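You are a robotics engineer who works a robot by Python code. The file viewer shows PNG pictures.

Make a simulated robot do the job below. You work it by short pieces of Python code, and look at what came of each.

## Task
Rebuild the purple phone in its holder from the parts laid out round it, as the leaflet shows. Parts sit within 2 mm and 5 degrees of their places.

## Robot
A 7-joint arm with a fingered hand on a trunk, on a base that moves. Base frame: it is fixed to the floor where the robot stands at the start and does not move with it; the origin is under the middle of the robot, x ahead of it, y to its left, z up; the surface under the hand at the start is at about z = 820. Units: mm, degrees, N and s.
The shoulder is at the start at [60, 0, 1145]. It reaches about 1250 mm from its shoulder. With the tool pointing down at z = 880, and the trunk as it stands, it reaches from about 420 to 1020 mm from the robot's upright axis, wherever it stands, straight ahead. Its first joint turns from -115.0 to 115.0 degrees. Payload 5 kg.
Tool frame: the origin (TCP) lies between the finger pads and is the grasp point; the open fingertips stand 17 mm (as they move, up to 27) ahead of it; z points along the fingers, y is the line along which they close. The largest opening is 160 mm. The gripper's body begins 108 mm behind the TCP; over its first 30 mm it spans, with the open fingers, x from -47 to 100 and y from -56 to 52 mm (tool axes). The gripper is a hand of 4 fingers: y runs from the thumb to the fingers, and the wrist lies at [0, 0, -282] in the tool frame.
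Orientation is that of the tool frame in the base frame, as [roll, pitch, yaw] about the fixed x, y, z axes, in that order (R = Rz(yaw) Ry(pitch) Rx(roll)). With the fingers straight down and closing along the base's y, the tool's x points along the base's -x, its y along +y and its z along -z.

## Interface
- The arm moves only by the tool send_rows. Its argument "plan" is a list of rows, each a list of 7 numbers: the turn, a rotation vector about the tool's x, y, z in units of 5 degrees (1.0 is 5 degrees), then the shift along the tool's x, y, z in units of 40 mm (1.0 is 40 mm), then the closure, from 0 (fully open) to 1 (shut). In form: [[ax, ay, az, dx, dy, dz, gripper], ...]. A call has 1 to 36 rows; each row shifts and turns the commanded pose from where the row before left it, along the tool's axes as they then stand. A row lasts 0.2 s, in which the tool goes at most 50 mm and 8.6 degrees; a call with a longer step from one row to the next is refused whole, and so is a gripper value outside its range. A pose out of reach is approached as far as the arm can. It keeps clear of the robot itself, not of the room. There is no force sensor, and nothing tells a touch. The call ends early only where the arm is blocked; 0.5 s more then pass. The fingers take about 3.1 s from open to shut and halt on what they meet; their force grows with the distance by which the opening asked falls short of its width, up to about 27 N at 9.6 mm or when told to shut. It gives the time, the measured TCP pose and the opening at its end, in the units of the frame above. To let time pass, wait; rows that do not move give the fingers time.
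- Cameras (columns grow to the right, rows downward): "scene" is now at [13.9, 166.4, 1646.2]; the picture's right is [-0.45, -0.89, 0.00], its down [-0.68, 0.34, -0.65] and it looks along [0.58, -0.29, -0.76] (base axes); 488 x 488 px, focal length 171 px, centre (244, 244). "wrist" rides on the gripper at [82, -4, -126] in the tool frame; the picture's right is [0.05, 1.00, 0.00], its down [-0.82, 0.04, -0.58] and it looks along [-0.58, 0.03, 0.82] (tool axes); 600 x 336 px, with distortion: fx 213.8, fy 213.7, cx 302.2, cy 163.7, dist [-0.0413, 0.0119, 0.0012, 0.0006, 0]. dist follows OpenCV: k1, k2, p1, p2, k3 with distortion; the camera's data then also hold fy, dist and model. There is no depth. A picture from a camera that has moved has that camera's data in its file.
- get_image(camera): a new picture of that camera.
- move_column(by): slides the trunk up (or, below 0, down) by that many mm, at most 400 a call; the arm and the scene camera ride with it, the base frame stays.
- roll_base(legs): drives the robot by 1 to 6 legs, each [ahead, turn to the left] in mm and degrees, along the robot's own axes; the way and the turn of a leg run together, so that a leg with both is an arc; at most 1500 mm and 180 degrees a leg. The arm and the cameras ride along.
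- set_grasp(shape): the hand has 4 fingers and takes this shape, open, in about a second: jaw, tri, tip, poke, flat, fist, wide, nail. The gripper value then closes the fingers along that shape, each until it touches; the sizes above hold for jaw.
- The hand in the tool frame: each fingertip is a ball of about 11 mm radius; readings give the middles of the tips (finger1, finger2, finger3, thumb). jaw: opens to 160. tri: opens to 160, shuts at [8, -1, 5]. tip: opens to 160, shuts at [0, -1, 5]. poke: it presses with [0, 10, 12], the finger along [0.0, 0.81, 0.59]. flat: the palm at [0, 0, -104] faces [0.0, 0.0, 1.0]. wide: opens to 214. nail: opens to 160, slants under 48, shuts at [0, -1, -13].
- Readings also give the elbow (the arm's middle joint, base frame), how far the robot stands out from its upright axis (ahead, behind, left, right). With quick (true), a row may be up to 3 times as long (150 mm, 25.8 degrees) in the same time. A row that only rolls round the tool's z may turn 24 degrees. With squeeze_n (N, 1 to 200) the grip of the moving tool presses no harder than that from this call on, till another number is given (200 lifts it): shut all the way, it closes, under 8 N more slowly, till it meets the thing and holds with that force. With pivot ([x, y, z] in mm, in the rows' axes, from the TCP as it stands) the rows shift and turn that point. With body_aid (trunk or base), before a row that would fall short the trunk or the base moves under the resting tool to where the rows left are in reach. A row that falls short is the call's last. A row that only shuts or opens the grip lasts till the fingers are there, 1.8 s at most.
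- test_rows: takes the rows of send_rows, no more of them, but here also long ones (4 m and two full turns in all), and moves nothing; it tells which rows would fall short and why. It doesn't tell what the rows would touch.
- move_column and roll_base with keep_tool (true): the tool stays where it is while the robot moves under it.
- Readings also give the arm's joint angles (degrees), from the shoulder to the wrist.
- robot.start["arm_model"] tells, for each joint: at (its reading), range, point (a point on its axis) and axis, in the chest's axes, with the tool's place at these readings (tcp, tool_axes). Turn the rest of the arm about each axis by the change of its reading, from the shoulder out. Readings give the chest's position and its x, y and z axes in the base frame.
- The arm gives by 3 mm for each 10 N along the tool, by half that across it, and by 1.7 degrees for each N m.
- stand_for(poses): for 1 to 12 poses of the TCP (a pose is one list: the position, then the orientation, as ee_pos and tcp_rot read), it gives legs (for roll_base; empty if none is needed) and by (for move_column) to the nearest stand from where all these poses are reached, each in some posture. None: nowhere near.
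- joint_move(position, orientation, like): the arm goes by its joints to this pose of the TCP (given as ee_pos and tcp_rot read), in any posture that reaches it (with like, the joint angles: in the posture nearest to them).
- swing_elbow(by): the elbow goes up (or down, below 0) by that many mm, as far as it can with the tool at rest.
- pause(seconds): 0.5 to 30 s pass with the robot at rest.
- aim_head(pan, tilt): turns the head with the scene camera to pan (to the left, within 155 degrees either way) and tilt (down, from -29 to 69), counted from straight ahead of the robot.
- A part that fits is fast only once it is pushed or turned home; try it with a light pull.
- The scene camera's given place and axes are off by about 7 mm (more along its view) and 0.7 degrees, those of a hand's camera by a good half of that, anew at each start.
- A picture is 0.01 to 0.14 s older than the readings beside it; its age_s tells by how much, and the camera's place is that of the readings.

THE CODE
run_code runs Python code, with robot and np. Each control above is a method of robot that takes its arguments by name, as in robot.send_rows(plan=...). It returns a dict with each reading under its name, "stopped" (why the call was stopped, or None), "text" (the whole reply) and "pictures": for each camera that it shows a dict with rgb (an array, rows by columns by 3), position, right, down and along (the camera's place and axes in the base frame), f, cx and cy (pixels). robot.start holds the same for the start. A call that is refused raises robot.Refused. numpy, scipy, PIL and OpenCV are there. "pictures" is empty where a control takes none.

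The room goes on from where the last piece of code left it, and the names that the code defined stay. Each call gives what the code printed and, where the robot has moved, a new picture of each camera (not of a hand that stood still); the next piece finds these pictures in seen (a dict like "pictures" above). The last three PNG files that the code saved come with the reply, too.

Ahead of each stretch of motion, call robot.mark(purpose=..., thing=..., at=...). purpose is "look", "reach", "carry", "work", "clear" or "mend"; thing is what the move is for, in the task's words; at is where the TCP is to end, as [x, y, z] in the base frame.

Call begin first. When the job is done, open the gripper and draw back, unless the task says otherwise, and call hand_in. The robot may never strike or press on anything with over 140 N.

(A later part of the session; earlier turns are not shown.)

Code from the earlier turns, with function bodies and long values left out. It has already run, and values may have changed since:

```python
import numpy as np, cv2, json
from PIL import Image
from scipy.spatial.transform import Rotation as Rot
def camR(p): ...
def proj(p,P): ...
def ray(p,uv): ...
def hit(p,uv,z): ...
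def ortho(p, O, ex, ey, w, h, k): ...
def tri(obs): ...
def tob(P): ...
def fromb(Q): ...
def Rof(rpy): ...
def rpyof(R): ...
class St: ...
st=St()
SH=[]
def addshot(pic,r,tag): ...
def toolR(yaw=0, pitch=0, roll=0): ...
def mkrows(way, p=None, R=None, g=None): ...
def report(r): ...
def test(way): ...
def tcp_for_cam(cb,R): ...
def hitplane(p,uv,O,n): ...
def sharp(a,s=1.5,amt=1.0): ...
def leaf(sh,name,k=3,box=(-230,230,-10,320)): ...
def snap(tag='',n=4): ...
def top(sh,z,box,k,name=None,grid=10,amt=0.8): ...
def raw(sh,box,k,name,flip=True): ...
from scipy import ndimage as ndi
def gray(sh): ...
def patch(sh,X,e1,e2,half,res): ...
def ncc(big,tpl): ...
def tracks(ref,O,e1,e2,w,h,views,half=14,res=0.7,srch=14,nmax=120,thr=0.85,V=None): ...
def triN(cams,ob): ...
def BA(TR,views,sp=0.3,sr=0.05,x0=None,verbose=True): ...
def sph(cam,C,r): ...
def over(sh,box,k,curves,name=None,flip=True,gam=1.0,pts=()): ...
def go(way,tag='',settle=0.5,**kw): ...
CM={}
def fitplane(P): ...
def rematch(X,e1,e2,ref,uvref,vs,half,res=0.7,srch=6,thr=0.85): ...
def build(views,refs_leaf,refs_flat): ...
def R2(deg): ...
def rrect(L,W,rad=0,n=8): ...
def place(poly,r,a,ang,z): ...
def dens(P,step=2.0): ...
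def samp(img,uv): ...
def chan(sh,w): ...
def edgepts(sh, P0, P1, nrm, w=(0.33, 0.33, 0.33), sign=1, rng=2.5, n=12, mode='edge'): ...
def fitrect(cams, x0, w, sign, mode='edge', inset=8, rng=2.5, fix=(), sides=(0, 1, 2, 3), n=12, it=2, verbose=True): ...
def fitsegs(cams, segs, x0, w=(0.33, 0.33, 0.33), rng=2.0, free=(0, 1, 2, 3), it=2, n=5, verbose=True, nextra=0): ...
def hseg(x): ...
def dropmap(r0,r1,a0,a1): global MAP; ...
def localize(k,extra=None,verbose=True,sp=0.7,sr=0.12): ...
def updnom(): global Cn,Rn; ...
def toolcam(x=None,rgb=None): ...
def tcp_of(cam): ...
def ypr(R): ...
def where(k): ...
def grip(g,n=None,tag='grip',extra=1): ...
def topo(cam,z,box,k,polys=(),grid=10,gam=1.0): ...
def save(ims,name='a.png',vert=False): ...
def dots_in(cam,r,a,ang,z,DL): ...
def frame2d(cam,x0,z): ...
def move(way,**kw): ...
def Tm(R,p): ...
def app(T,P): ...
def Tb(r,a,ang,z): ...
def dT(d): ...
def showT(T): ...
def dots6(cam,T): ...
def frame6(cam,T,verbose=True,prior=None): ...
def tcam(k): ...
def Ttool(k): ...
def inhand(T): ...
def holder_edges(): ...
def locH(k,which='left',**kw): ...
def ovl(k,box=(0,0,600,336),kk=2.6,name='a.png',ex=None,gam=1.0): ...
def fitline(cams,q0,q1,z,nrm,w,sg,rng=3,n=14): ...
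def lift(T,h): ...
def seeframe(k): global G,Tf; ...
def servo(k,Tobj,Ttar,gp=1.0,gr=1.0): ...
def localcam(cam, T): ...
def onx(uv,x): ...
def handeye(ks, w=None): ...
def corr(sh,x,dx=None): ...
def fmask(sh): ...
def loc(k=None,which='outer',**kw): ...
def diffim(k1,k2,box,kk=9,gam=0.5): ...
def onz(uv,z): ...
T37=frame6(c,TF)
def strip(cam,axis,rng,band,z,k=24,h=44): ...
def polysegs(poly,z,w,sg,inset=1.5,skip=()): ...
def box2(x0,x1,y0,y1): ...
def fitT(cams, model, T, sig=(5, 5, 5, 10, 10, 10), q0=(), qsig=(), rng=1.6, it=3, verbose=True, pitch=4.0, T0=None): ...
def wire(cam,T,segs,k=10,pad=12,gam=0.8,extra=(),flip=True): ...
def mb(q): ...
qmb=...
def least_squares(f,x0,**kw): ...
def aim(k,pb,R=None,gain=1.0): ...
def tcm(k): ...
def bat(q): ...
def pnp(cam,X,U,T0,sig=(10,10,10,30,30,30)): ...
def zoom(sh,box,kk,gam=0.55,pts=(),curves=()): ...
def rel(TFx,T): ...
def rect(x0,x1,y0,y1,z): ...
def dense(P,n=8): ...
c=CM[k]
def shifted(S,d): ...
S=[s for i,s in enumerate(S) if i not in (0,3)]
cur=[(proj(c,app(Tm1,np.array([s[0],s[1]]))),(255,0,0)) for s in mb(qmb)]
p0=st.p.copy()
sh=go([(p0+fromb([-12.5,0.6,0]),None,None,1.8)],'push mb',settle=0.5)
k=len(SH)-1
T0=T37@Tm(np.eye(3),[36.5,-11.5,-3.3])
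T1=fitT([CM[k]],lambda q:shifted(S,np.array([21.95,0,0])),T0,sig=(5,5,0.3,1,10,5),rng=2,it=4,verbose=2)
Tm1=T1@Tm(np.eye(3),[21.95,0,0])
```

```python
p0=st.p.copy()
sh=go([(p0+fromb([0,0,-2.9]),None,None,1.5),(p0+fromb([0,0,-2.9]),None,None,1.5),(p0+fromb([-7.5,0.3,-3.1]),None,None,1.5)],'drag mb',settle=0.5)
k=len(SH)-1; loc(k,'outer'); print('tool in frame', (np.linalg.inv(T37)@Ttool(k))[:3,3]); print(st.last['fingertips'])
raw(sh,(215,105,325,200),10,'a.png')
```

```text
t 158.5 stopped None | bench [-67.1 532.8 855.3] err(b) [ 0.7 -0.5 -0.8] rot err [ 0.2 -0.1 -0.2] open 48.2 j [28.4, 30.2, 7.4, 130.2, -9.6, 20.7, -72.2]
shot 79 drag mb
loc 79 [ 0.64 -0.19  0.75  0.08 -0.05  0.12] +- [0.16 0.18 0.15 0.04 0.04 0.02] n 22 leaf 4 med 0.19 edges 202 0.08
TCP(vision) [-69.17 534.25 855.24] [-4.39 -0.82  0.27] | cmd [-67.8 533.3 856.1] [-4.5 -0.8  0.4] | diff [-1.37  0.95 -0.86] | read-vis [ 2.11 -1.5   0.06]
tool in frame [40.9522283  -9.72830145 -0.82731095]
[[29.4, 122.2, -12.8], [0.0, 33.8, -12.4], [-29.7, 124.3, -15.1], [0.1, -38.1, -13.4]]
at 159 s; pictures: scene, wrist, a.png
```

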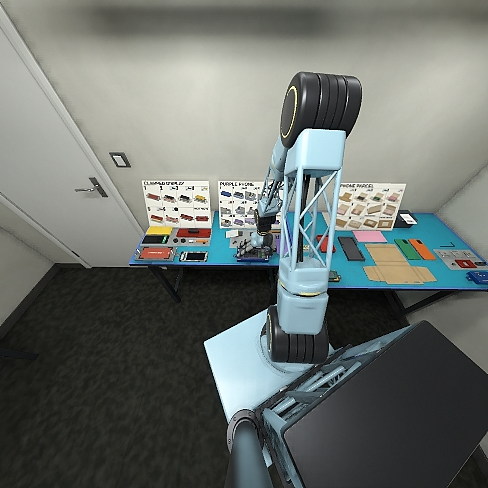

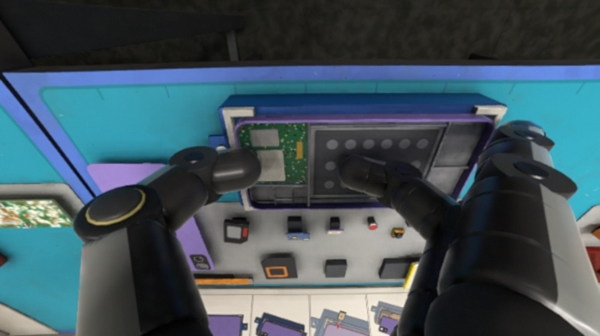

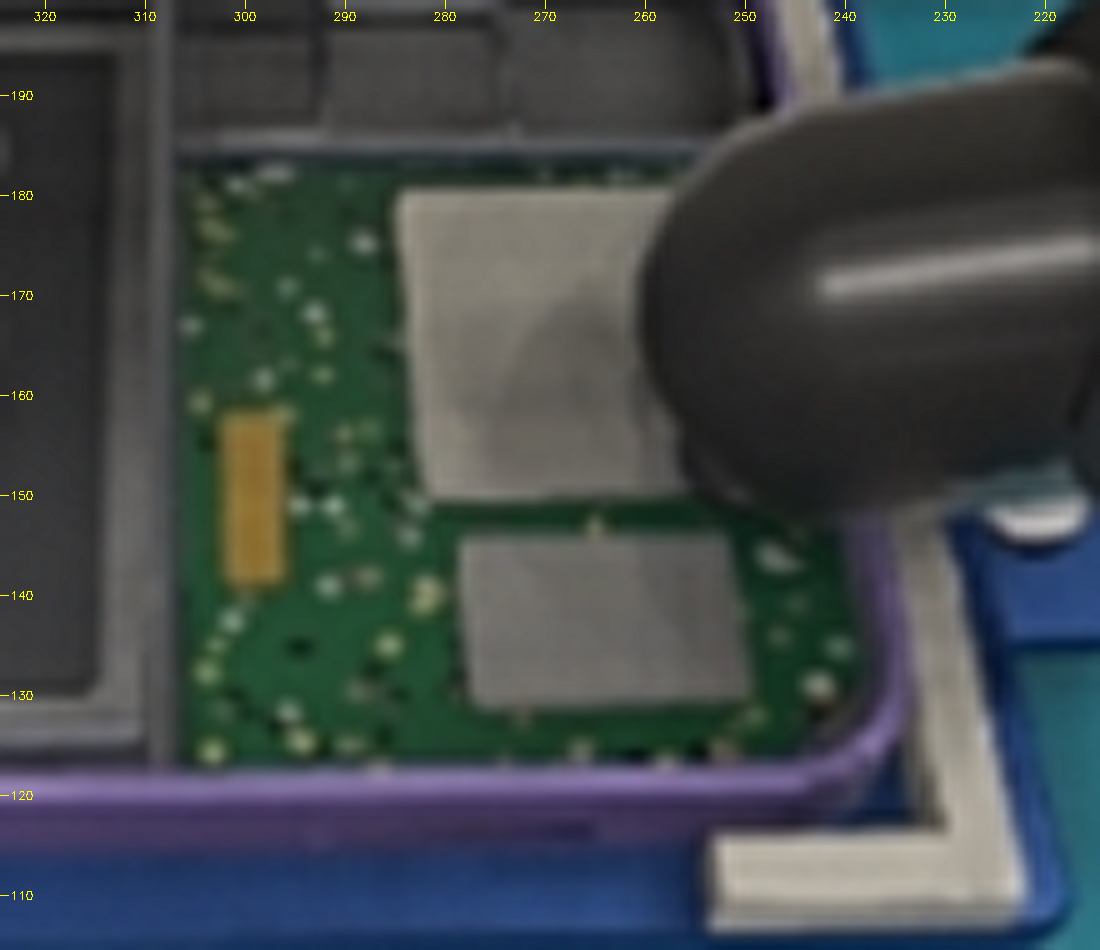

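```python
T0=T37@Tm(np.eye(3),[58,-11.2,-3.3])
Tm1=fitT([CM[k]],lambda q:S,T0,sig=(5,5,0.5,1,3,5),rng=1.5,it=4,verbose=2); print(rel(T37,Tm1))
def fp(x,y,z,T=None): return app(T37 if T is None else T,np.array([x,y,z],float))
def tcp_for(pw,pt,R): return np.asarray(pw)-R@np.asarray(pt,float)
Rp=toolR(-4.5,-0.8,6); pt=[0,-34,0.2]
off=SH[k]['cp']-tcp_of(CM[k])[0]; print('cmd-vis',tob(off))
pa=tcp_for(fp(62,-8,1.0),pt,Rp)+off; pb=tcp_for(fp(62,-8,-1.8-6),pt,Rp)+off
robot.mark(purpose='work',thing='main board',at=[float(x) for x in pb])
sh=go([(st.p+fromb([-3,0,3]),None,None,4),(pa,Rp,None,5,2.5),(pb,None,None,2.2)],'press mb',settle=0.6)
k=len(SH)-1; loc(k,'outer'); print('tool in frame', (np.linalg.inv(T37)@Ttool(k))[:3,3]); print(st.last['fingertips'])
print('thumb in frame',app(np.linalg.inv(T37)@Ttool(k),np.array(st.last['fingertips'],float)).round(1))
Tm2=fitT([CM[k]],lambda q:S,Tm1,sig=(5,5,0.5,1,3,5),rng=1.5,it=4,verbose=2); print(rel(T37,Tm2))
raw(sh,(200,95,330,210),8,'a.png')
```

```text
fitT n 37 med 0.18 sd [0.05 0.19 0.31 0.35 1.04 0.2 ] q [] [(0, 0, 0.3), (0, 1, 1.0), (0, 2, 0.2), (0, 3, 0.3), (0, 5, 0.0), (0, 6, -0.3), (0, 7, -0.2), (0, 8, -0.0), (0, 9, 0.2), (0, 10, -0.4)]
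in frame: [ 57.35 -11.84  -2.46] ang [ 0.42  1.52 -0.43]
cmd-vis [ 1.36999316 -0.95005597  0.85684972]
t 161.2 stopped None | bench [-80.2 536.9 852.4] err(b) [ 0.2 -0.6 -0.4] rot err [ 0.3  -0.11  0.09] open 47.8 j [36.2, 31.2, 14.5, 129.9, -5.2, 19.8, -77.7]
shot 80 press mb
loc 80 [-0.23  0.9   0.39  0.07 -0.06  0.21] +- [0.16 0.13 0.1  0.03 0.04 0.02] n 20 leaf 2 med 0.23 edges 204 0.06
TCP(vision) [-81.86 538.93 854.59] [-4.7  -0.84  5.75] | cmd [-80.43 537.49 852.84] [-4.5 -0.8  6. ] | diff [-1.43  1.45  1.75] | read-vis [ 1.66 -2.01 -2.19]
tool in frame [28.20464842 -5.20291397 -1.5155613 ]
[[29.4, 122.2, -12.8], [0.0, 33.8, -12.4], [-29.7, 124.3, -15.1], [-0.1, -36.5, -14.5]]
thumb in frame [[-93.9 -25.7  23.7]
 [ -4.1  -2.7  14.1]
 [-91.6  33.4  25.2]
 [ 65.9  -7.6   9.3]]
fitT n 27 med 0.1 sd [0.05 0.19 0.32 0.89 0.98 0.2 ] q [] [(0, 0, -0.6), (0, 1, 0.0), (0, 2, 0.0), (0, 3, 0.9), (0, 6, -0.1), (0, 7, -0.0), (0, 8, -0.0), (0, 9, -0.7), (0, 10, -0.6)]
in frame: [ 57.22 -11.43  -2.69] ang [-0.13  1.5  -0.49]
at 161 s; pictures: scene, wrist, a.png
```

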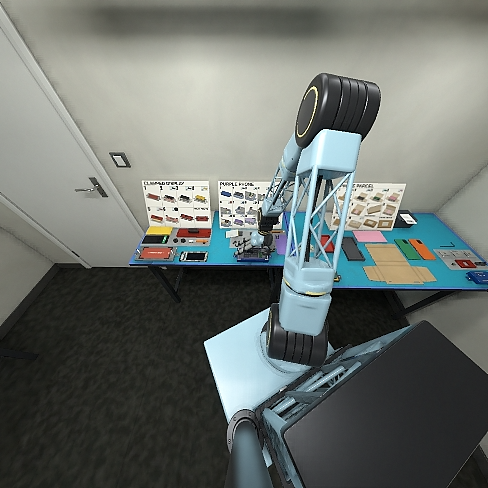

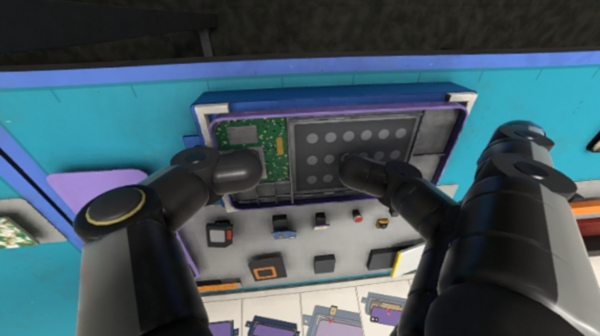

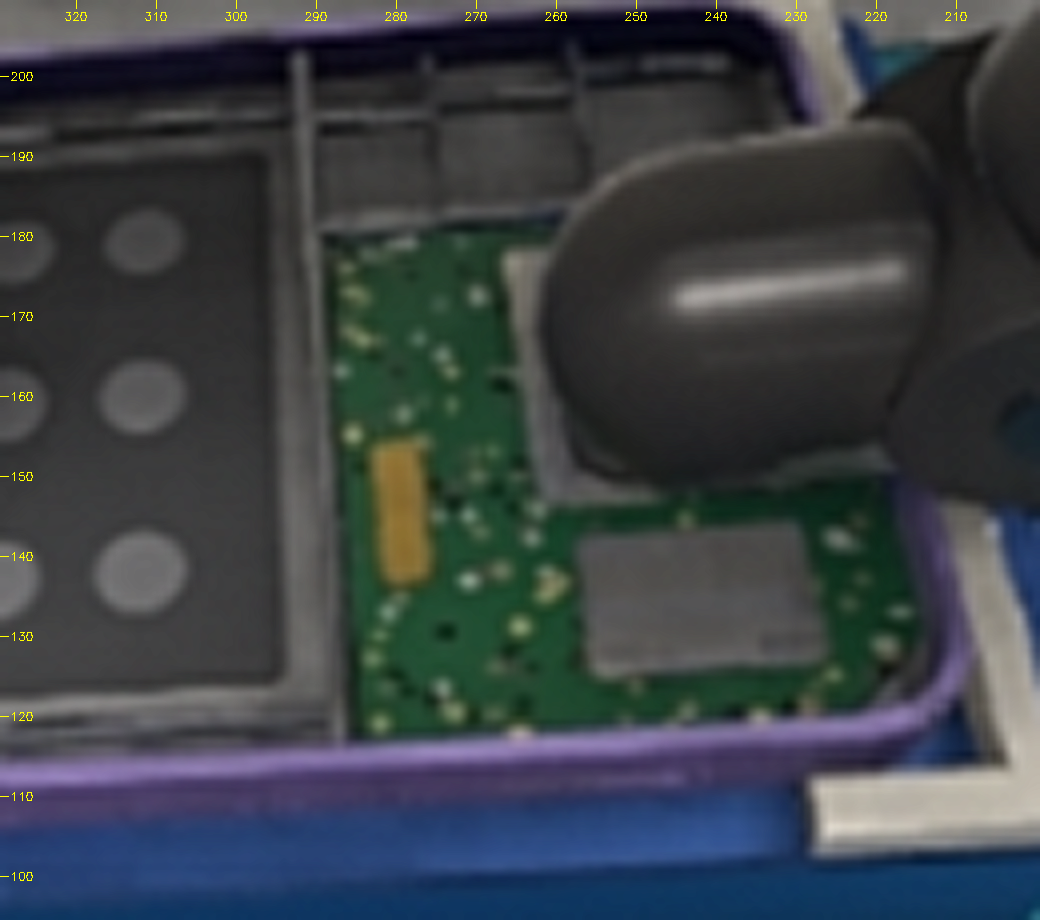

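```python
def crop3(k,P,half=18,kk=8,gam=0.7,curves=(),pts=(),label=True):
    c=CM[k]; u=proj(c,np.array([P]))[0]
    if not np.isfinite(u).all(): return None
    x0=int(u[0])-half; y0=int(u[1])-half
    if x0<0 or y0<0 or x0+2*half>600 or y0+2*half>336: 
        x0=min(max(x0,0),600-2*half); y0=min(max(y0,0),336-2*half)
        if not(x0<=u[0]<x0+2*half and y0<=u[1]<y0+2*half): return None
    im=over(SH[k],(x0,y0,x0+2*half,y0+2*half),kk,[(proj(c,np.asarray(C)),col) for C,col in curves],gam=gam,pts=[(proj(c,np.asarray(C)),col) for C,col in pts])
    if label: cv2.putText(im,'#%d'%k,(im.shape[1]-50,im.shape[0]-8),0,0.55,(0,255,0),2)
    return im
def views(P,ks=None,maxd=260):
    o=[]
    for k in (CM.keys() if ks is None else ks):
        c=CM[k]; d=P-c['position']; 
        if d@c['along']<=0: continue
        u=proj(c,np.array([P]))[0]
        if not(8<u[0]<592 and 8<u[1]<328): continue
        m=SH[k].get('mask')
        if m is not None and m[int(u[1]),int(u[0])]: continue
        if np.linalg.norm(d)<maxd: o.append((k,int(d@c['along']),tob(c['position']).round().astype(int).tolist()))
    return o
def grid(ims,n,name):
    ims=[i for i in ims if i is not None]; H=max(i.shape[0] for i in ims); W=max(i.shape[1] for i in ims)
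    ims=[np.pad(i,((0,H-i.shape[0]+3),(0,W-i.shape[1]+3),(0,0))) for i in ims]
    while len(ims)%n: ims.append(np.zeros_like(ims[0]))
    Image.fromarray(np.vstack([np.hstack(ims[i:i+n]) for i in range(0,len(ims),n)])).save(name)
print(type(CM))
P=fromb([-216,646,828])
for v in views(P): print(v)
```

```text
<class 'dict'>
(7, 237, [-136, 507, 1019])
(8, 211, [-309, 533, 1012])
(9, 180, [-315, 545, 982])
(10, 158, [-313, 544, 959])
(11, 158, [-312, 544, 958])
(12, 198, [-305, 541, 1005])
(13, 177, [-311, 525, 965])
(14, 170, [-311, 525, 958])
(15, 171, [-312, 525, 958])
(16, 180, [-311, 526, 970])
(17, 209, [-313, 519, 1001])
(20, 179, [-314, 525, 966])
(21, 173, [-314, 524, 959])
(22, 201, [-306, 476, 959])
(28, 143, [-222, 541, 998])
(29, 131, [-222, 539, 982])
(30, 129, [-222, 540, 981])
(31, 130, [-220, 541, 981])
(32, 128, [-220, 541, 979])
(33, 127, [-220, 540, 978])
(37, 197, [-87, 540, 992])
(38, 114, [-105, 642, 961])
(39, 103, [-108, 642, 948])
(40, 105, [-106, 642, 948])
(41, 120, [-108, 642, 969])
(42, 114, [-190, 643, 965])
(43, 103, [-212, 644, 953])
(44, 114, [-154, 646, 958])
(45, 110, [-155, 645, 953])
(46, 105, [-180, 645, 951])
(47, 120, [-112, 657, 966])
(48, 109, [-113, 657, 955])
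(49, 108, [-113, 657, 954])
(50, 117, [-112, 658, 963])
(51, 117, [-112, 658, 963])
(55, 116, [-123, 643, 971])
(56, 107, [-121, 644, 959])
(57, 107, [-121, 644, 960])
(58, 111, [-121, 644, 965])
(59, 111, [-121, 644, 965])
(60, 108, [-122, 642, 960])
(61, 108, [-122, 642, 960])
(62, 110, [-122, 643, 962])
(63, 110, [-122, 643, 962])
(64, 109, [-121, 642, 961])
(65, 117, [-115, 657, 963])
(66, 106, [-117, 658, 952])
(67, 106, [-116, 658, 952])
(69, 109, [-114, 658, 954])
(71, 116, [-109, 659, 962])
(72, 119, [-112, 645, 970])
at 161 s; pictures: none, as the robot has not moved
```

```python
grid([crop3(k,P,28,7) for k in (11,15,33,39,43,46,45,67,72)],3,'a.png')
```

```text
at 161 s; pictures: a.png
```

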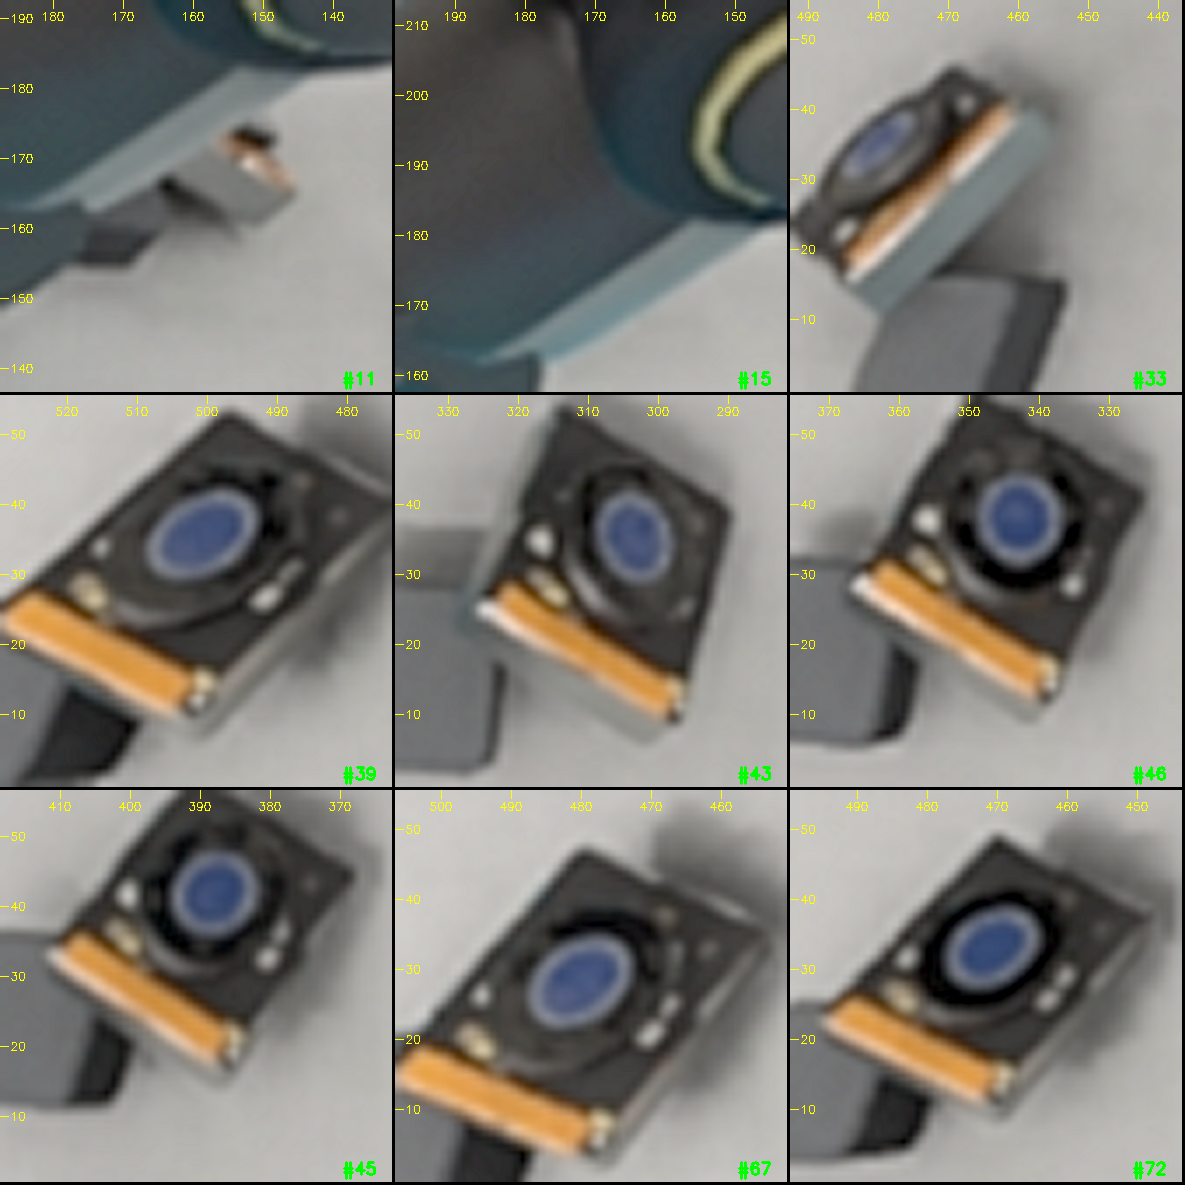

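```python
def tri2(obs):
    A=np.zeros((3,3)); b=np.zeros(3)
    for k,u in obs.items():
        c=CM[k]; v=ray(c,np.array([u],float))[0]; v/=np.linalg.norm(v); M=np.eye(3)-np.outer(v,v); A+=M; b+=M@c['position']
    X=np.linalg.solve(A,b); res={k:(proj(CM[k],X[None])[0]-u).round(1).tolist() for k,u in obs.items()}
    return X,res
O={'NL':{43:(326,25),46:(367,28),72:(495,22),33:(484.5,15.5)},
'NR':{43:(297,9.5),46:(338.5,11.5),72:(465,11.5),33:(460.5,40.5),39:(501.5,9.5)},
'FR':{43:(289.5,38),46:(325,41),72:(450,36.5),33:(469,46)},
'FL':{43:(314,54.5),72:(470,49),39:(497,53),67:(479.5,47.5)},
'lens':{33:(480,35),39:(500.5,35.5),43:(303.5,35),46:(343,38),45:(388,41.5),67:(480,28.3),72:(471,33)},
'NRb':{43:(301.5,6),46:(340.5,9.5),33:(455,38),39:(500.5,6.5)},
'NLb':{33:(480.5,10.5),43:(329,22)}}
X={}
for n,o in O.items():
    X[n],res=tri2(o); print(n,tob(X[n]).round(2),res)
print([np.linalg.norm(X[a]-X[b]).round(2) for a,b in (('NL','NR'),('NR','FR'),('FR','FL'),('FL','NL'),('NR','NRb'),('NL','NLb'))])
n=np.cross(X['FR']-X['NL'],X['FL']-X['NR']); n/=np.linalg.norm(n); print(tob(n),np.degrees(np.arccos(n[2])))
C=(X['NL']+X['NR']+X['FR']+X['FL'])/4; print(tob(C),(X['lens']-C)@n)
```

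```text
NL [-222.28  646.81  837.76] {43: [-0.8, 0.5], 46: [-0.5, 1.1], 72: [1.4, -0.8], 33: [-0.6, -0.3]}
NR [-208.71  641.58  832.4 ] {43: [-0.8, 0.6], 46: [-1.1, 1.8], 72: [4.0, -1.3], 33: [-2.1, 0.4], 39: [-1.5, 1.1]}
FR [-205.63  653.92  827.08] {43: [0.0, 0.7], 46: [0.4, 0.1], 72: [-0.2, -0.9], 33: [0.2, 0.1]}
FL [-218.56  660.26  830.56] {43: [-0.1, 0.1], 72: [0.5, -1.3], 39: [0.0, 0.3], 67: [-0.4, 1.1]}
lens [-212.47  651.59  834.79] {33: [-0.6, 0.1], 39: [0.5, -0.2], 43: [-0.4, 0.5], 46: [-0.1, 0.4], 45: [0.0, 0.3], 67: [0.1, 1.2], 72: [0.4, -1.5]}
NRb [-210.47  639.97  830.12] {43: [-1.3, 0.3], 46: [-0.1, 0.1], 33: [-0.1, -0.9], 39: [0.7, -0.0]}
NLb [-224.25  645.42  835.43] {33: [-0.2, 0.3], 43: [0.3, 0.1]}
[np.float64(15.5), np.float64(13.78), np.float64(14.81), np.float64(15.71), np.float64(3.31), np.float64(3.36)]
[0.41863173 0.3050368  0.85539466] 31.19663762317315
[-213.79512479  650.64337469  831.95264955] 3.272848922103608
at 161 s; pictures: none, as the robot has not moved
```

```python
P=fromb([-220,644,828])
grid([crop3(k,P,36,8,gam=0.6) for k in (28,33,43,44)],2,'a.png')
grid([crop3(k,P,18,14,gam=0.6) for k in (7,8,9,22)],2,'b.png')
grid([crop3(k,P,20,14,gam=0.6) for k in (37,73,79,80)],2,'c.png')
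```

```text
at 161 s; pictures: a.png, b.png, c.png
```

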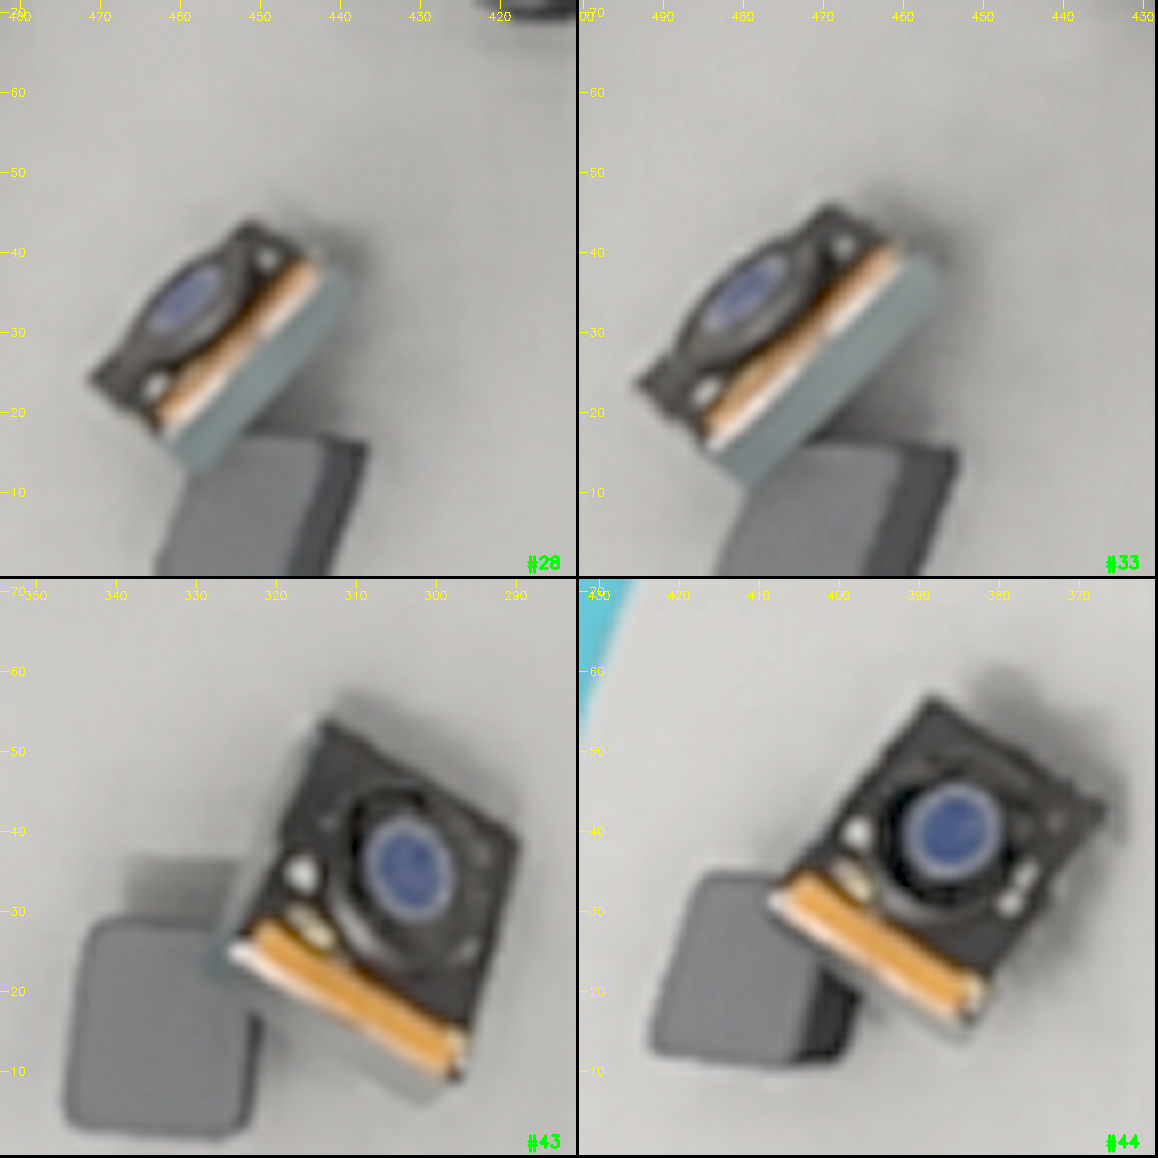

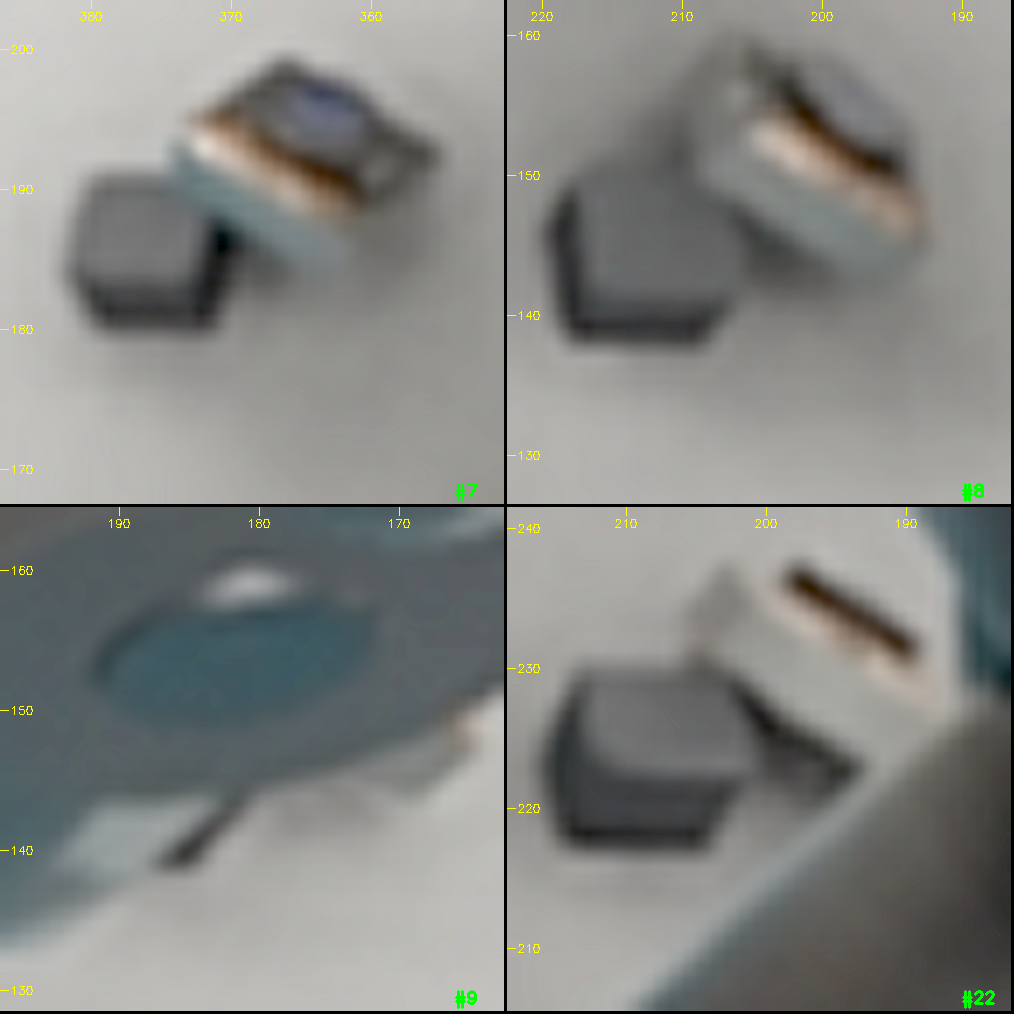

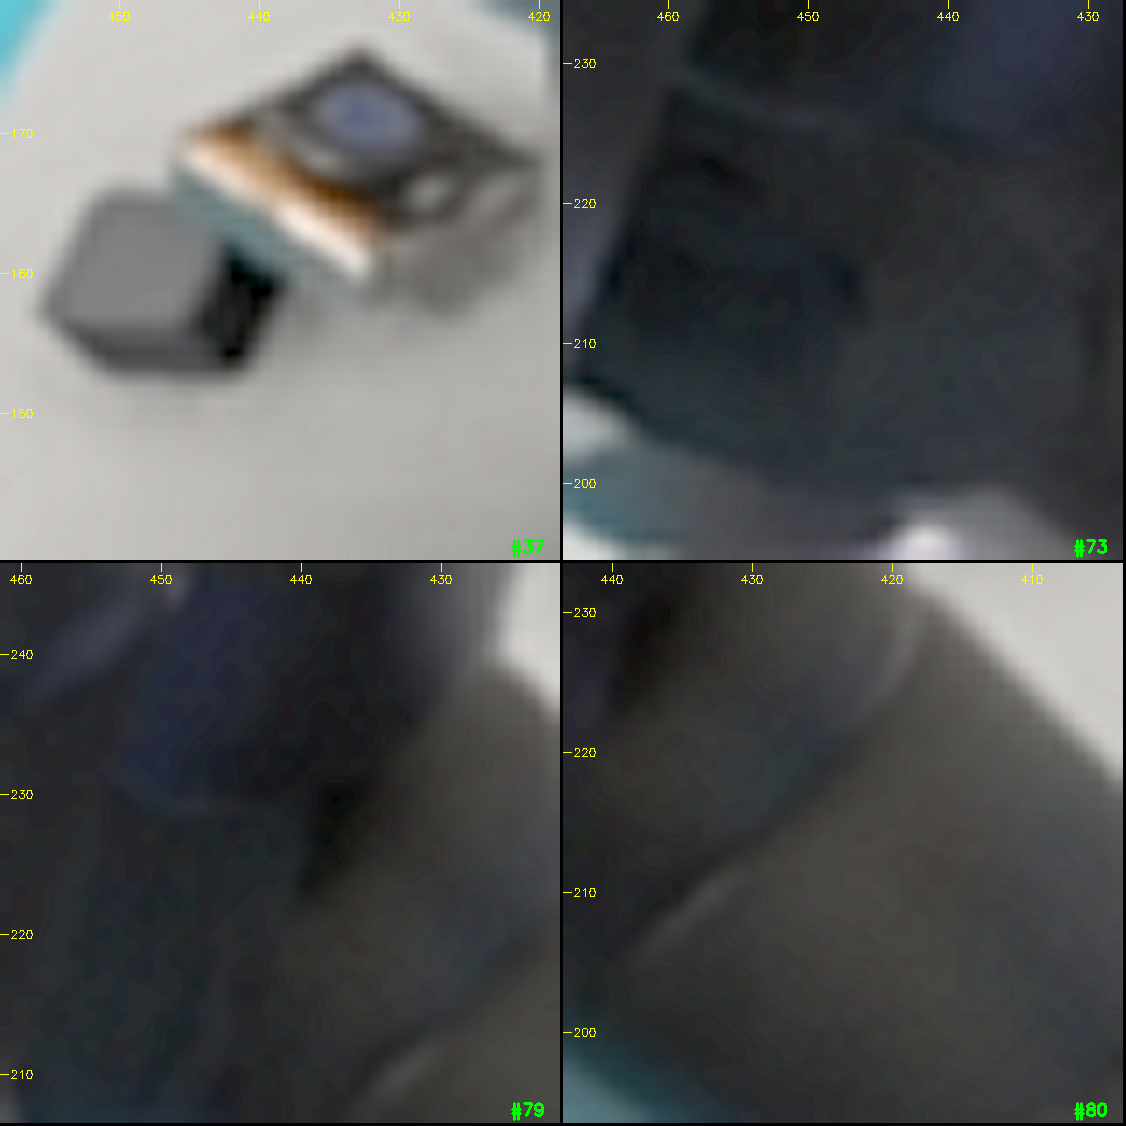

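```python
O2={'sFL':{43:(343.5,29.3),44:(417.3,35.3),37:(451,166.3)},'sNL':{43:(347,2),44:(424.3,11.7),37:(456,157)},'sNR':{43:(323.5,1),44:(404.7,10.3),37:(445.7,155.5)}}
for n,o in O2.items():
    X[n],res=tri2(o); print(n,tob(X[n]).round(2),res)
print(tob(hit(CM[33],[460.5,15.5],829.6)) if True else '', tob(hit(CM[28],[442,16.5],829.6)))
```

```text
sFL [-231.81  648.29  830.53] {43: [-0.6, 0.4], 44: [-0.2, 0.3], 37: [0.6, -0.2]}
sNL [-231.46  637.43  831.02] {43: [-1.1, 0.7], 44: [0.0, 0.4], 37: [0.6, -0.4]}
sNR [-221.19  637.36  830.02] {43: [0.1, 0.0], 44: [0.7, -0.4], 37: [-0.5, 0.1]}
[[-221.65406003  638.77317788  829.6       ]] [[-221.81299867  638.3857732   829.6       ]]
at 161 s; pictures: none, as the robot has not moved
```

```python
robot.mark(purpose='clear',thing='main board',at=[float(x) for x in fromb([-122,556,878])])
sh=go([(st.p+fromb([0,0,8]),None,None,4),(fromb([-95,543,872]),toolR(-6,0,3),None,10),(fromb([-122,556,878]),toolR(-8,0,1),0.76,14)],'after mb',settle=0.5)
k=len(SH)-1; loc(k,'outer')
Tm3=fitT([CM[79],CM[80],CM[k]],lambda q:S,Tm2,sig=(5,5,3,3,3,5),rng=1.5,it=4,verbose=2); print(rel(T37,Tm3))
grid([crop3(k,fp(58,-5,-3),50,10)],1,'a.png')
Image.fromarray(cv2.resize(sh['rgb'],None,fx=2,fy=2,interpolation=cv2.INTER_CUBIC)[::-1,::-1]).save('b.png')
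```

```text
t 163.6 stopped None | bench [-121.3  554.   876.4] err(b) [ 0.7 -2.  -1.6] rot err [-0.1 -0.1 -0.1] open 39.3 j [22.3, 29.1, 6.8, 126.9, -5.7, 23.8, -66.7]
shot 81 after mb
loc 81 [ 0.45 -0.57  0.55  0.08 -0.13  0.05] +- [0.16 0.16 0.08 0.03 0.04 0.02] n 26 leaf 7 med 0.18 edges 209 0.06
TCP(vision) [-123.28  555.87  876.75] [-8.    0.04  1.05] | cmd [-122.  556.  878.] [-8. -0.  1.] | diff [-1.28 -0.13 -1.25] | read-vis [ 1.96 -1.9  -0.35]
fitT n 111 med 0.21 sd [0.04 0.07 0.11 0.28 0.26 0.13] q [] [(0, 0, 0.3), (0, 1, 1.0), (0, 2, 0.1), (0, 3, 0.4), (0, 5, 0.1), (0, 6, -0.2), (0, 7, -0.1), (0, 8, 0.1), (0, 9, 0.1), (0, 10, -0.4), (1, 0, -1.2), (1, 1, -0.2), (1, 2, 0.1), (1, 3, 0.8), (1, 6, 0.2), (1, 7, -0.4), (1, 8, -0.4), (1, 9, -0.5), (1, 10, -0.2), (2, 0, -0.3), (2, 1, -0.3), (2, 2, 0.0), (2, 3, -0.0), (2, 4, 0.4), (2, 5, -0.8), (2, 6, -0.1), (2, 7, -0.3), (2, 8, 0.2), (2, 9, -0.2), (2, 10, -0.1)]
in frame: [ 57.24 -12.07  -1.86] ang [ 0.05  3.13 -1.06]
at 164 s; pictures: scene, wrist, a.png, b.png
```

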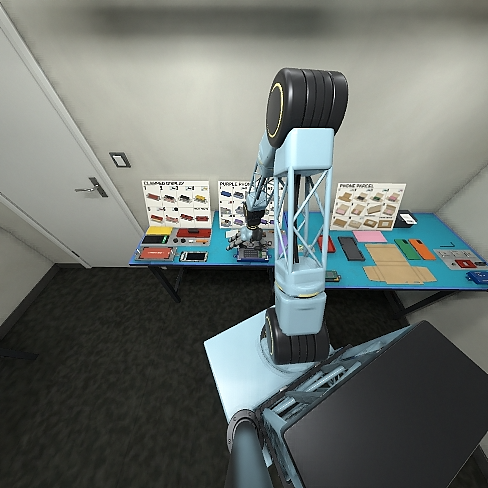

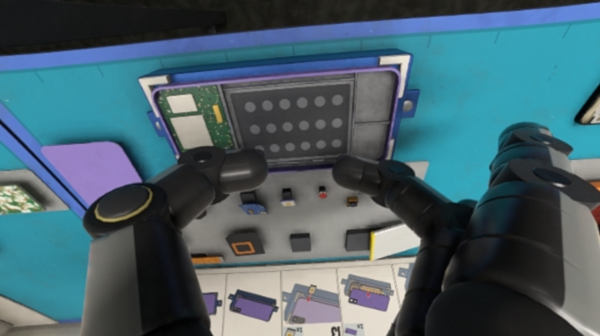

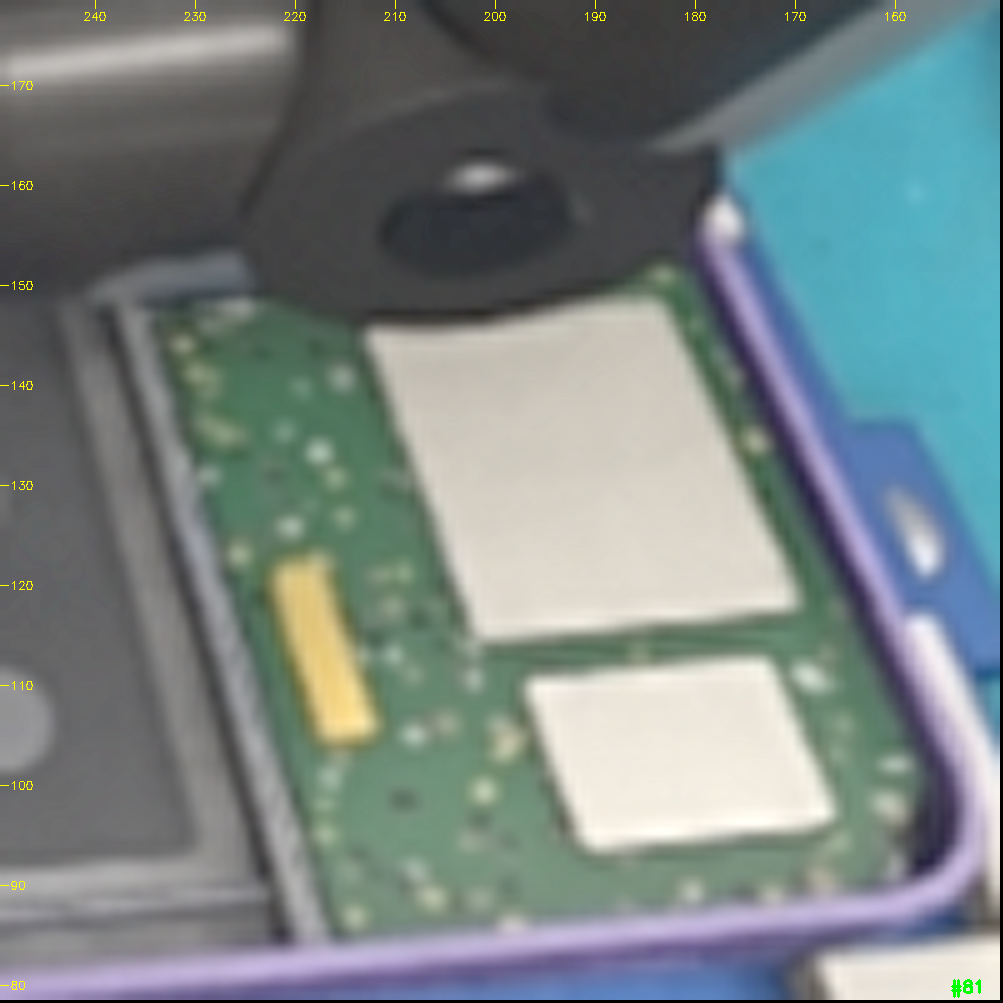

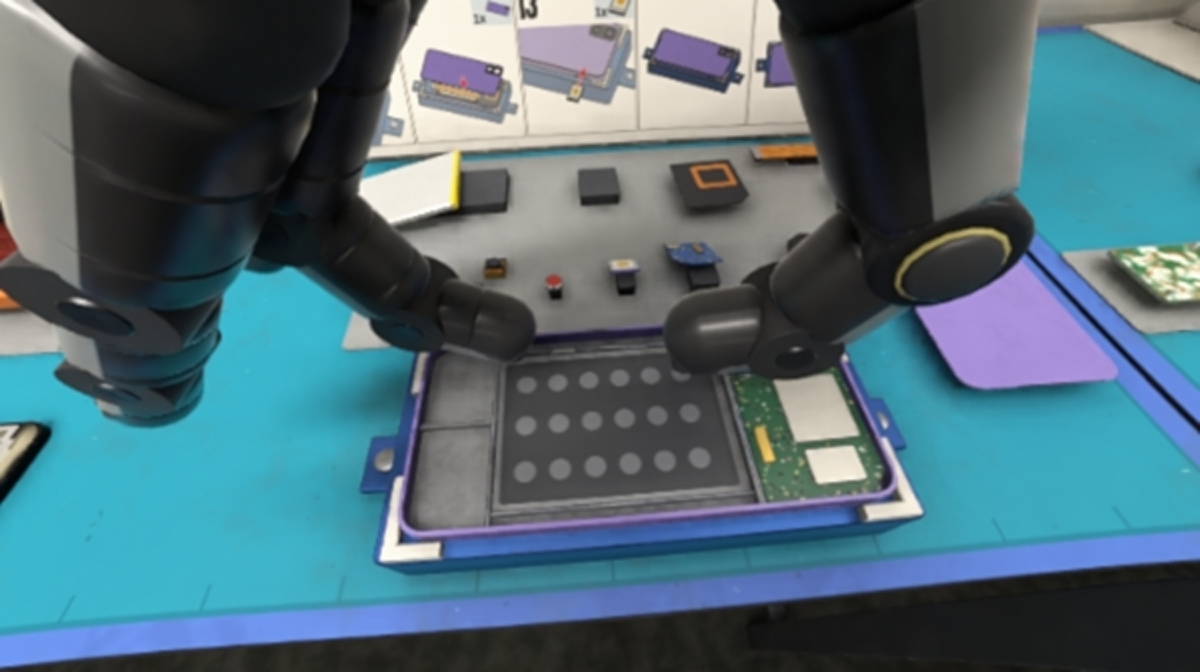

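```python
def orth(k,T,box,z,kk=6,raw_=None):
    x0,x1,y0,y1=box; xs=np.arange(x0,x1,1/kk); ys=np.arange(y1,y0,-1/kk); XX,YY=np.meshgrid(xs,ys)
    P=app(T,np.c_[XX.ravel(),YY.ravel(),np.full(XX.size,z)]); u=proj(CM[k],P).reshape(*XX.shape,2).astype(np.float32)
    return cv2.remap(SH[k]['rgb'],u[...,0],u[...,1],cv2.INTER_CUBIC)
def hp(im,s):
    g=np.log(im.astype(float).mean(2)+8); return ndi.gaussian_filter(g,s*0.15)-ndi.gaussian_filter(g,s)
def stereo(ka,kb,T,x,y,z0,w=4,kk=5,zr=3.5):
    # returns best height and residual shift across the epipolar direction
    best=None; box=(x-w,x+w,y-w,y+w)
    def cost(p):
        A=hp(orth(ka,T,box,p[0],kk),kk*1.5); Bm=hp(orth(kb,T,(box[0]+p[1]*nn[0],box[1]+p[1]*nn[0]-1e-6,box[2]+p[1]*nn[1]+1e-6,box[3]+p[1]*nn[1]),p[0],kk),kk*1.5)
        h=min(A.shape[0],Bm.shape[0]); w_=min(A.shape[1],Bm.shape[1]); A=A[:h,:w_]; Bm=Bm[:h,:w_]; A=A-A.mean(); Bm=Bm-Bm.mean()
        return -(A*Bm).sum()/np.sqrt((A*A).sum()*(Bm*Bm).sum())
    Ti=np.linalg.inv(T); Ca=app(Ti,CM[ka]['position']); Cb=app(Ti,CM[kb]['position']); P=np.array([x,y,z0])
    e=(Ca-P)[:2]/(Ca-P)[2]-(Cb-P)[:2]/(Cb-P)[2]; nn=np.array([-e[1],e[0]])/np.linalg.norm(e)
    zs=np.arange(z0-zr,z0+zr,0.35); cs=[cost([z,0]) for z in zs]; z=zs[int(np.argmin(cs))]
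    from scipy.optimize import minimize
    o=minimize(cost,[z,0.0],method='Nelder-Mead',options=dict(xatol=0.02,fatol=1e-4,initial_simplex=[[z,0],[z+.3,0],[z,.2]]))
    return round(o.x[0],2),round(o.x[1],2),round(-o.fun,2),round(float(np.linalg.norm(e)),2)
for ka in (79,80):
    print('pair',ka,81)
    for nm,x,y,z0 in [('dot',22,-18,-6.85),('dot',8,-18,-6.85),('L1',41,-30,-3),('L2',41,-4,-3),('L3',41,6,-3),('M',48,-27,-3),('M2',47,-3,-3),('R1',74.5,-22,-3),('R2',74,-28,-3),('N',62,-33,-3)]:
        print(nm,x,y,stereo(ka,81,T37,x,y,z0,w=(6 if nm=='dot' else 3.5)))
save([orth(k,T37,(25,90,-42,20),-3.3,7) for k in (79,81)],'a.png')
```

```text
pair 79 81
dot 22 -18 (np.float64(-6.08), np.float64(-0.1), np.float64(0.99), 0.46)
dot 8 -18 (np.float64(-5.94), np.float64(-0.2), np.float64(0.97), 0.48)
L1 41 -30 (np.float64(-1.43), np.float64(-0.1), np.float64(0.96), 0.45)
L2 41 -4 (np.float64(-1.29), np.float64(-0.12), np.float64(0.95), 0.47)
L3 41 6 (np.float64(-1.34), np.float64(0.0), np.float64(0.89), 0.47)
M 48 -27 (np.float64(-1.43), np.float64(-0.07), np.float64(0.97), 0.45)
M2 47 -3 (np.float64(-1.31), np.float64(0.03), np.float64(0.95), 0.46)
R1 74.5 -22 (np.float64(-0.8), np.float64(-0.04), np.float64(0.9), 0.42)
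R2 74 -28 (np.float64(-0.78), np.float64(-0.01), np.float64(0.89), 0.42)
N 62 -33 (np.float64(-1.57), np.float64(-0.24), np.float64(0.88), 0.43)
pair 80 81
dot 22 -18 (np.float64(-6.24), np.float64(-0.06), np.float64(0.99), 0.44)
dot 8 -18 (np.float64(-6.34), np.float64(-0.14), np.float64(0.99), 0.46)
L1 41 -30 (np.float64(-0.71), np.float64(-0.13), np.float64(0.97), 0.43)
L2 41 -4 (np.float64(-1.13), np.float64(-0.05), np.float64(0.92), 0.44)
L3 41 6 (np.float64(-0.83), np.float64(0.1), np.float64(0.94), 0.45)
M 48 -27 (np.float64(-0.69), np.float64(-0.06), np.float64(0.98), 0.42)
M2 47 -3 (np.float64(-0.84), np.float64(-0.07), np.float64(0.86), 0.43)
R1 74.5 -22 (np.float64(-0.06), np.float64(0.17), np.float64(0.85), 0.39)
R2 74 -28 (np.float64(-0.14), np.float64(0.08), np.float64(0.81), 0.39)
N 62 -33 (np.float64(-0.41), np.float64(-0.16), np.float64(0.88), 0.4)
at 164 s; pictures: a.png
```

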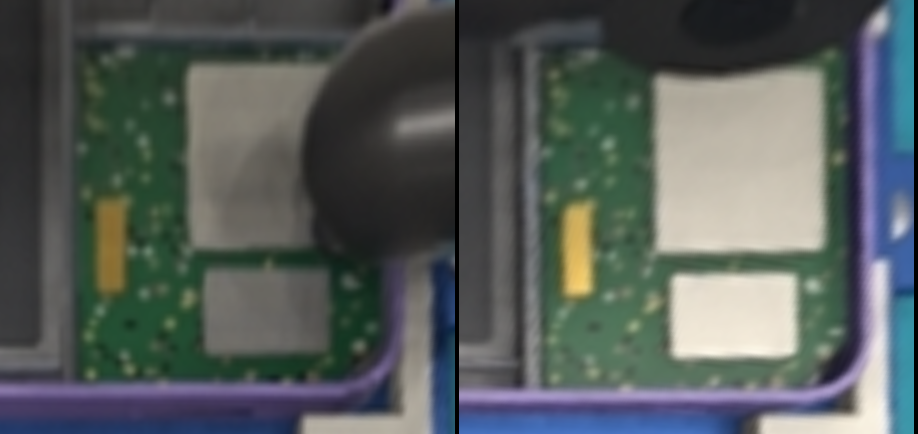

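```python
for ka in (79,80):
    print('pair',ka,81)
    for nm,x,y,z0,w in [('dot',22,-18,-6.85,6),('guide end',68.5,-41,-4.8,2.5),('guide corner',87.5,-43,-4.8,2.5),('guide end2',85.5,-23.5,-4.8,2.2),('rim corner',78.6,-34.3,0,1.6),('shieldNL',54,-31,-1,2),('shieldNR',72,-31,-1,2),('shieldFL',54,-19.5,-1,2),('gold',41,-22,-1,2.5),('gold2',41,-9.5,-1,2.5),('ribT',33,-32,-4,2.5)]:
        print(nm,x,y,[float(v) for v in stereo(ka,81,T37,x,y,z0,w=w,kk=8)])
save([orth(k,T37,(25,95,-48,20),-1.5,8) for k in (79,81)],'a.png')
```

```text
pair 79 81
dot 22 -18 [-6.11, -0.1, 0.99, 0.46]
guide end 68.5 -41 [-3.76, 0.04, 0.97, 0.41]
guide corner 87.5 -43 [-5.94, 1.01, 0.87, 0.39]
guide end2 85.5 -23.5 [1.71, -4.46, 0.93, 0.4]
rim corner 78.6 -34.3 [-0.74, -1.7, 0.93, 0.42]
shieldNL 54 -31 [-0.46, 0.07, 0.99, 0.44]
shieldNR 72 -31 [-0.01, -0.01, 0.91, 0.42]
shieldFL 54 -19.5 [-0.58, -0.06, 0.96, 0.45]
gold 41 -22 [-0.47, 0.16, 0.97, 0.46]
gold2 41 -9.5 [-0.92, -0.03, 0.92, 0.47]
ribT 33 -32 [-7.42, -1.65, 0.74, 0.45]
pair 80 81
dot 22 -18 [-6.27, -0.07, 0.99, 0.44]
guide end 68.5 -41 [-4.2, 0.05, 0.96, 0.38]
guide corner 87.5 -43 [-5.68, 0.95, 0.91, 0.36]
guide end2 85.5 -23.5 [-1.5, -1.92, 0.92, 0.38]
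rim corner 78.6 -34.3 [-0.57, -1.3, 0.94, 0.39]
shieldNL 54 -31 [0.42, 0.37, 0.98, 0.42]
shieldNR 72 -31 [1.03, 0.16, 0.9, 0.4]
shieldFL 54 -19.5 [-0.38, 0.11, 0.97, 0.42]
gold 41 -22 [0.33, -0.05, 0.96, 0.44]
gold2 41 -9.5 [-0.53, 0.06, 0.93, 0.44]
ribT 33 -32 [-7.76, -1.68, 0.8, 0.43]
at 164 s; pictures: a.png
```

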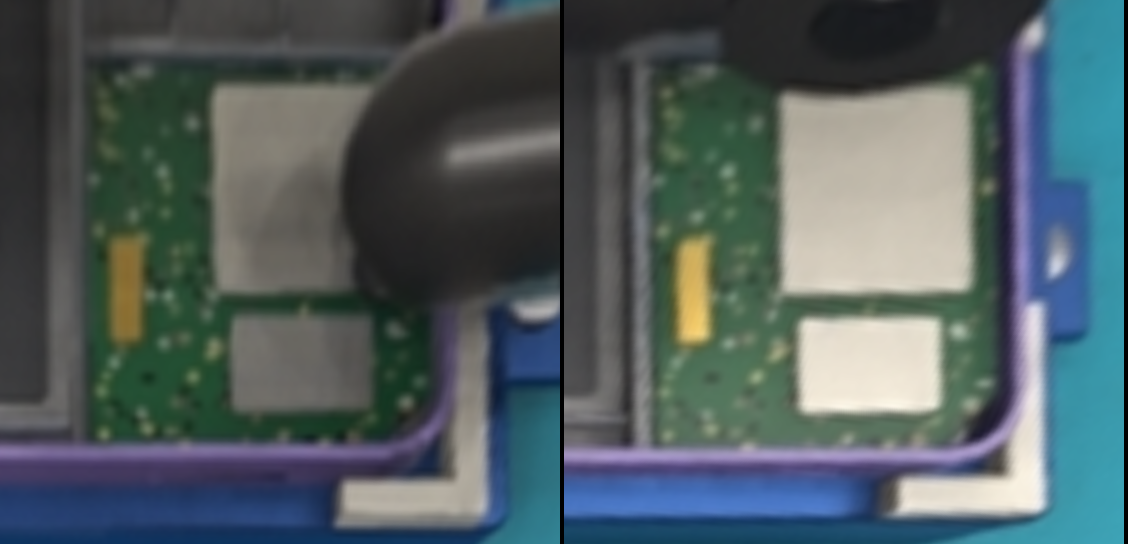

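```python
Rk=toolR(-5,0,0)
ballpt=np.array([0,25.0,-12.2])
pS=tcp_for(fromb([-221.5,631,842.6]),ballpt,Rk); print(tob(pS))
robot.mark(purpose='reach',thing='large camera',at=[float(x) for x in pS])
sh=go([(fromb([-170,612,878]),Rk,0.80,25),(pS+fromb([3,0,30]),None,0.83,20),(pS+fromb([1,0,14]),None,0.84,10)],'hover LC')
k=len(SH)-1; loc(k,'outer'); print(st.last['fingertips'])
ex=(X['NR']-X['NL']+X['FR']-X['FL']); ex-=n*(ex@n); ex/=np.linalg.norm(ex); TLC=Tm(np.c_[ex,np.cross(n,ex),n],C)
cur=[(app(TLC,rect(-7.65,7.65,-7.65,7.65,0)),(255,0,255)),(fromb(rect(-231.6,-221.3,637.4,648.3,830.4)),(0,255,255))]
grid([crop3(k,C,40,11,curves=cur)],1,'a.png')
Image.fromarray(cv2.resize(sh['rgb'],None,fx=2,fy=2,interpolation=cv2.INTER_CUBIC)[::-1,::-1]).save('b.png')
```

```text
[-196.59513255  628.82110643  830.4       ]
t 166.0 stopped None | bench [-193.6  628.2  843.9] err(b) [ 1.9 -0.6 -0.5] rot err [ 0.1  0.2 -0. ] open 27.4 j [15.0, 38.4, 6.0, 113.5, -7.9, 28.6, -62.0]
shot 82 hover LC
loc 82 [-0.52  0.49 -1.52  0.3   0.    0.15] +- [0.11 0.14 0.13 0.04 0.03 0.02] n 12 leaf 2 med 0.19 edges 82 0.1
TCP(vision) [-196.48  630.01  843.78] [-5.01 -0.31 -0.04] | cmd [-195.6   628.82  844.4 ] [-5. -0.  0.] | diff [-0.88  1.19 -0.62] | read-vis [ 2.83 -1.82  0.12]
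[[29.8, 120.9, -11.5], [0.4, 23.0, -12.1], [-30.4, 123.1, -13.3], [0.7, -26.3, -13.9]]
Traceback (most recent call last):
  File "code112", line 7, in <module>
    ex=(X['NR']-X['NL']+X['FR']-X['FL']); ex-=n*(ex@n); ex/=np.linalg.norm(ex); TLC=Tm(np.c_[ex,np.cross(n,ex),n],C)
                                                 ~~^~
numpy._core._exceptions._UFuncNoLoopError: ufunc 'matmul' did not contain a loop with signature matching types (dtype('float64'), dtype('<U3')) -> None
at 166 s; pictures: scene, wrist
```

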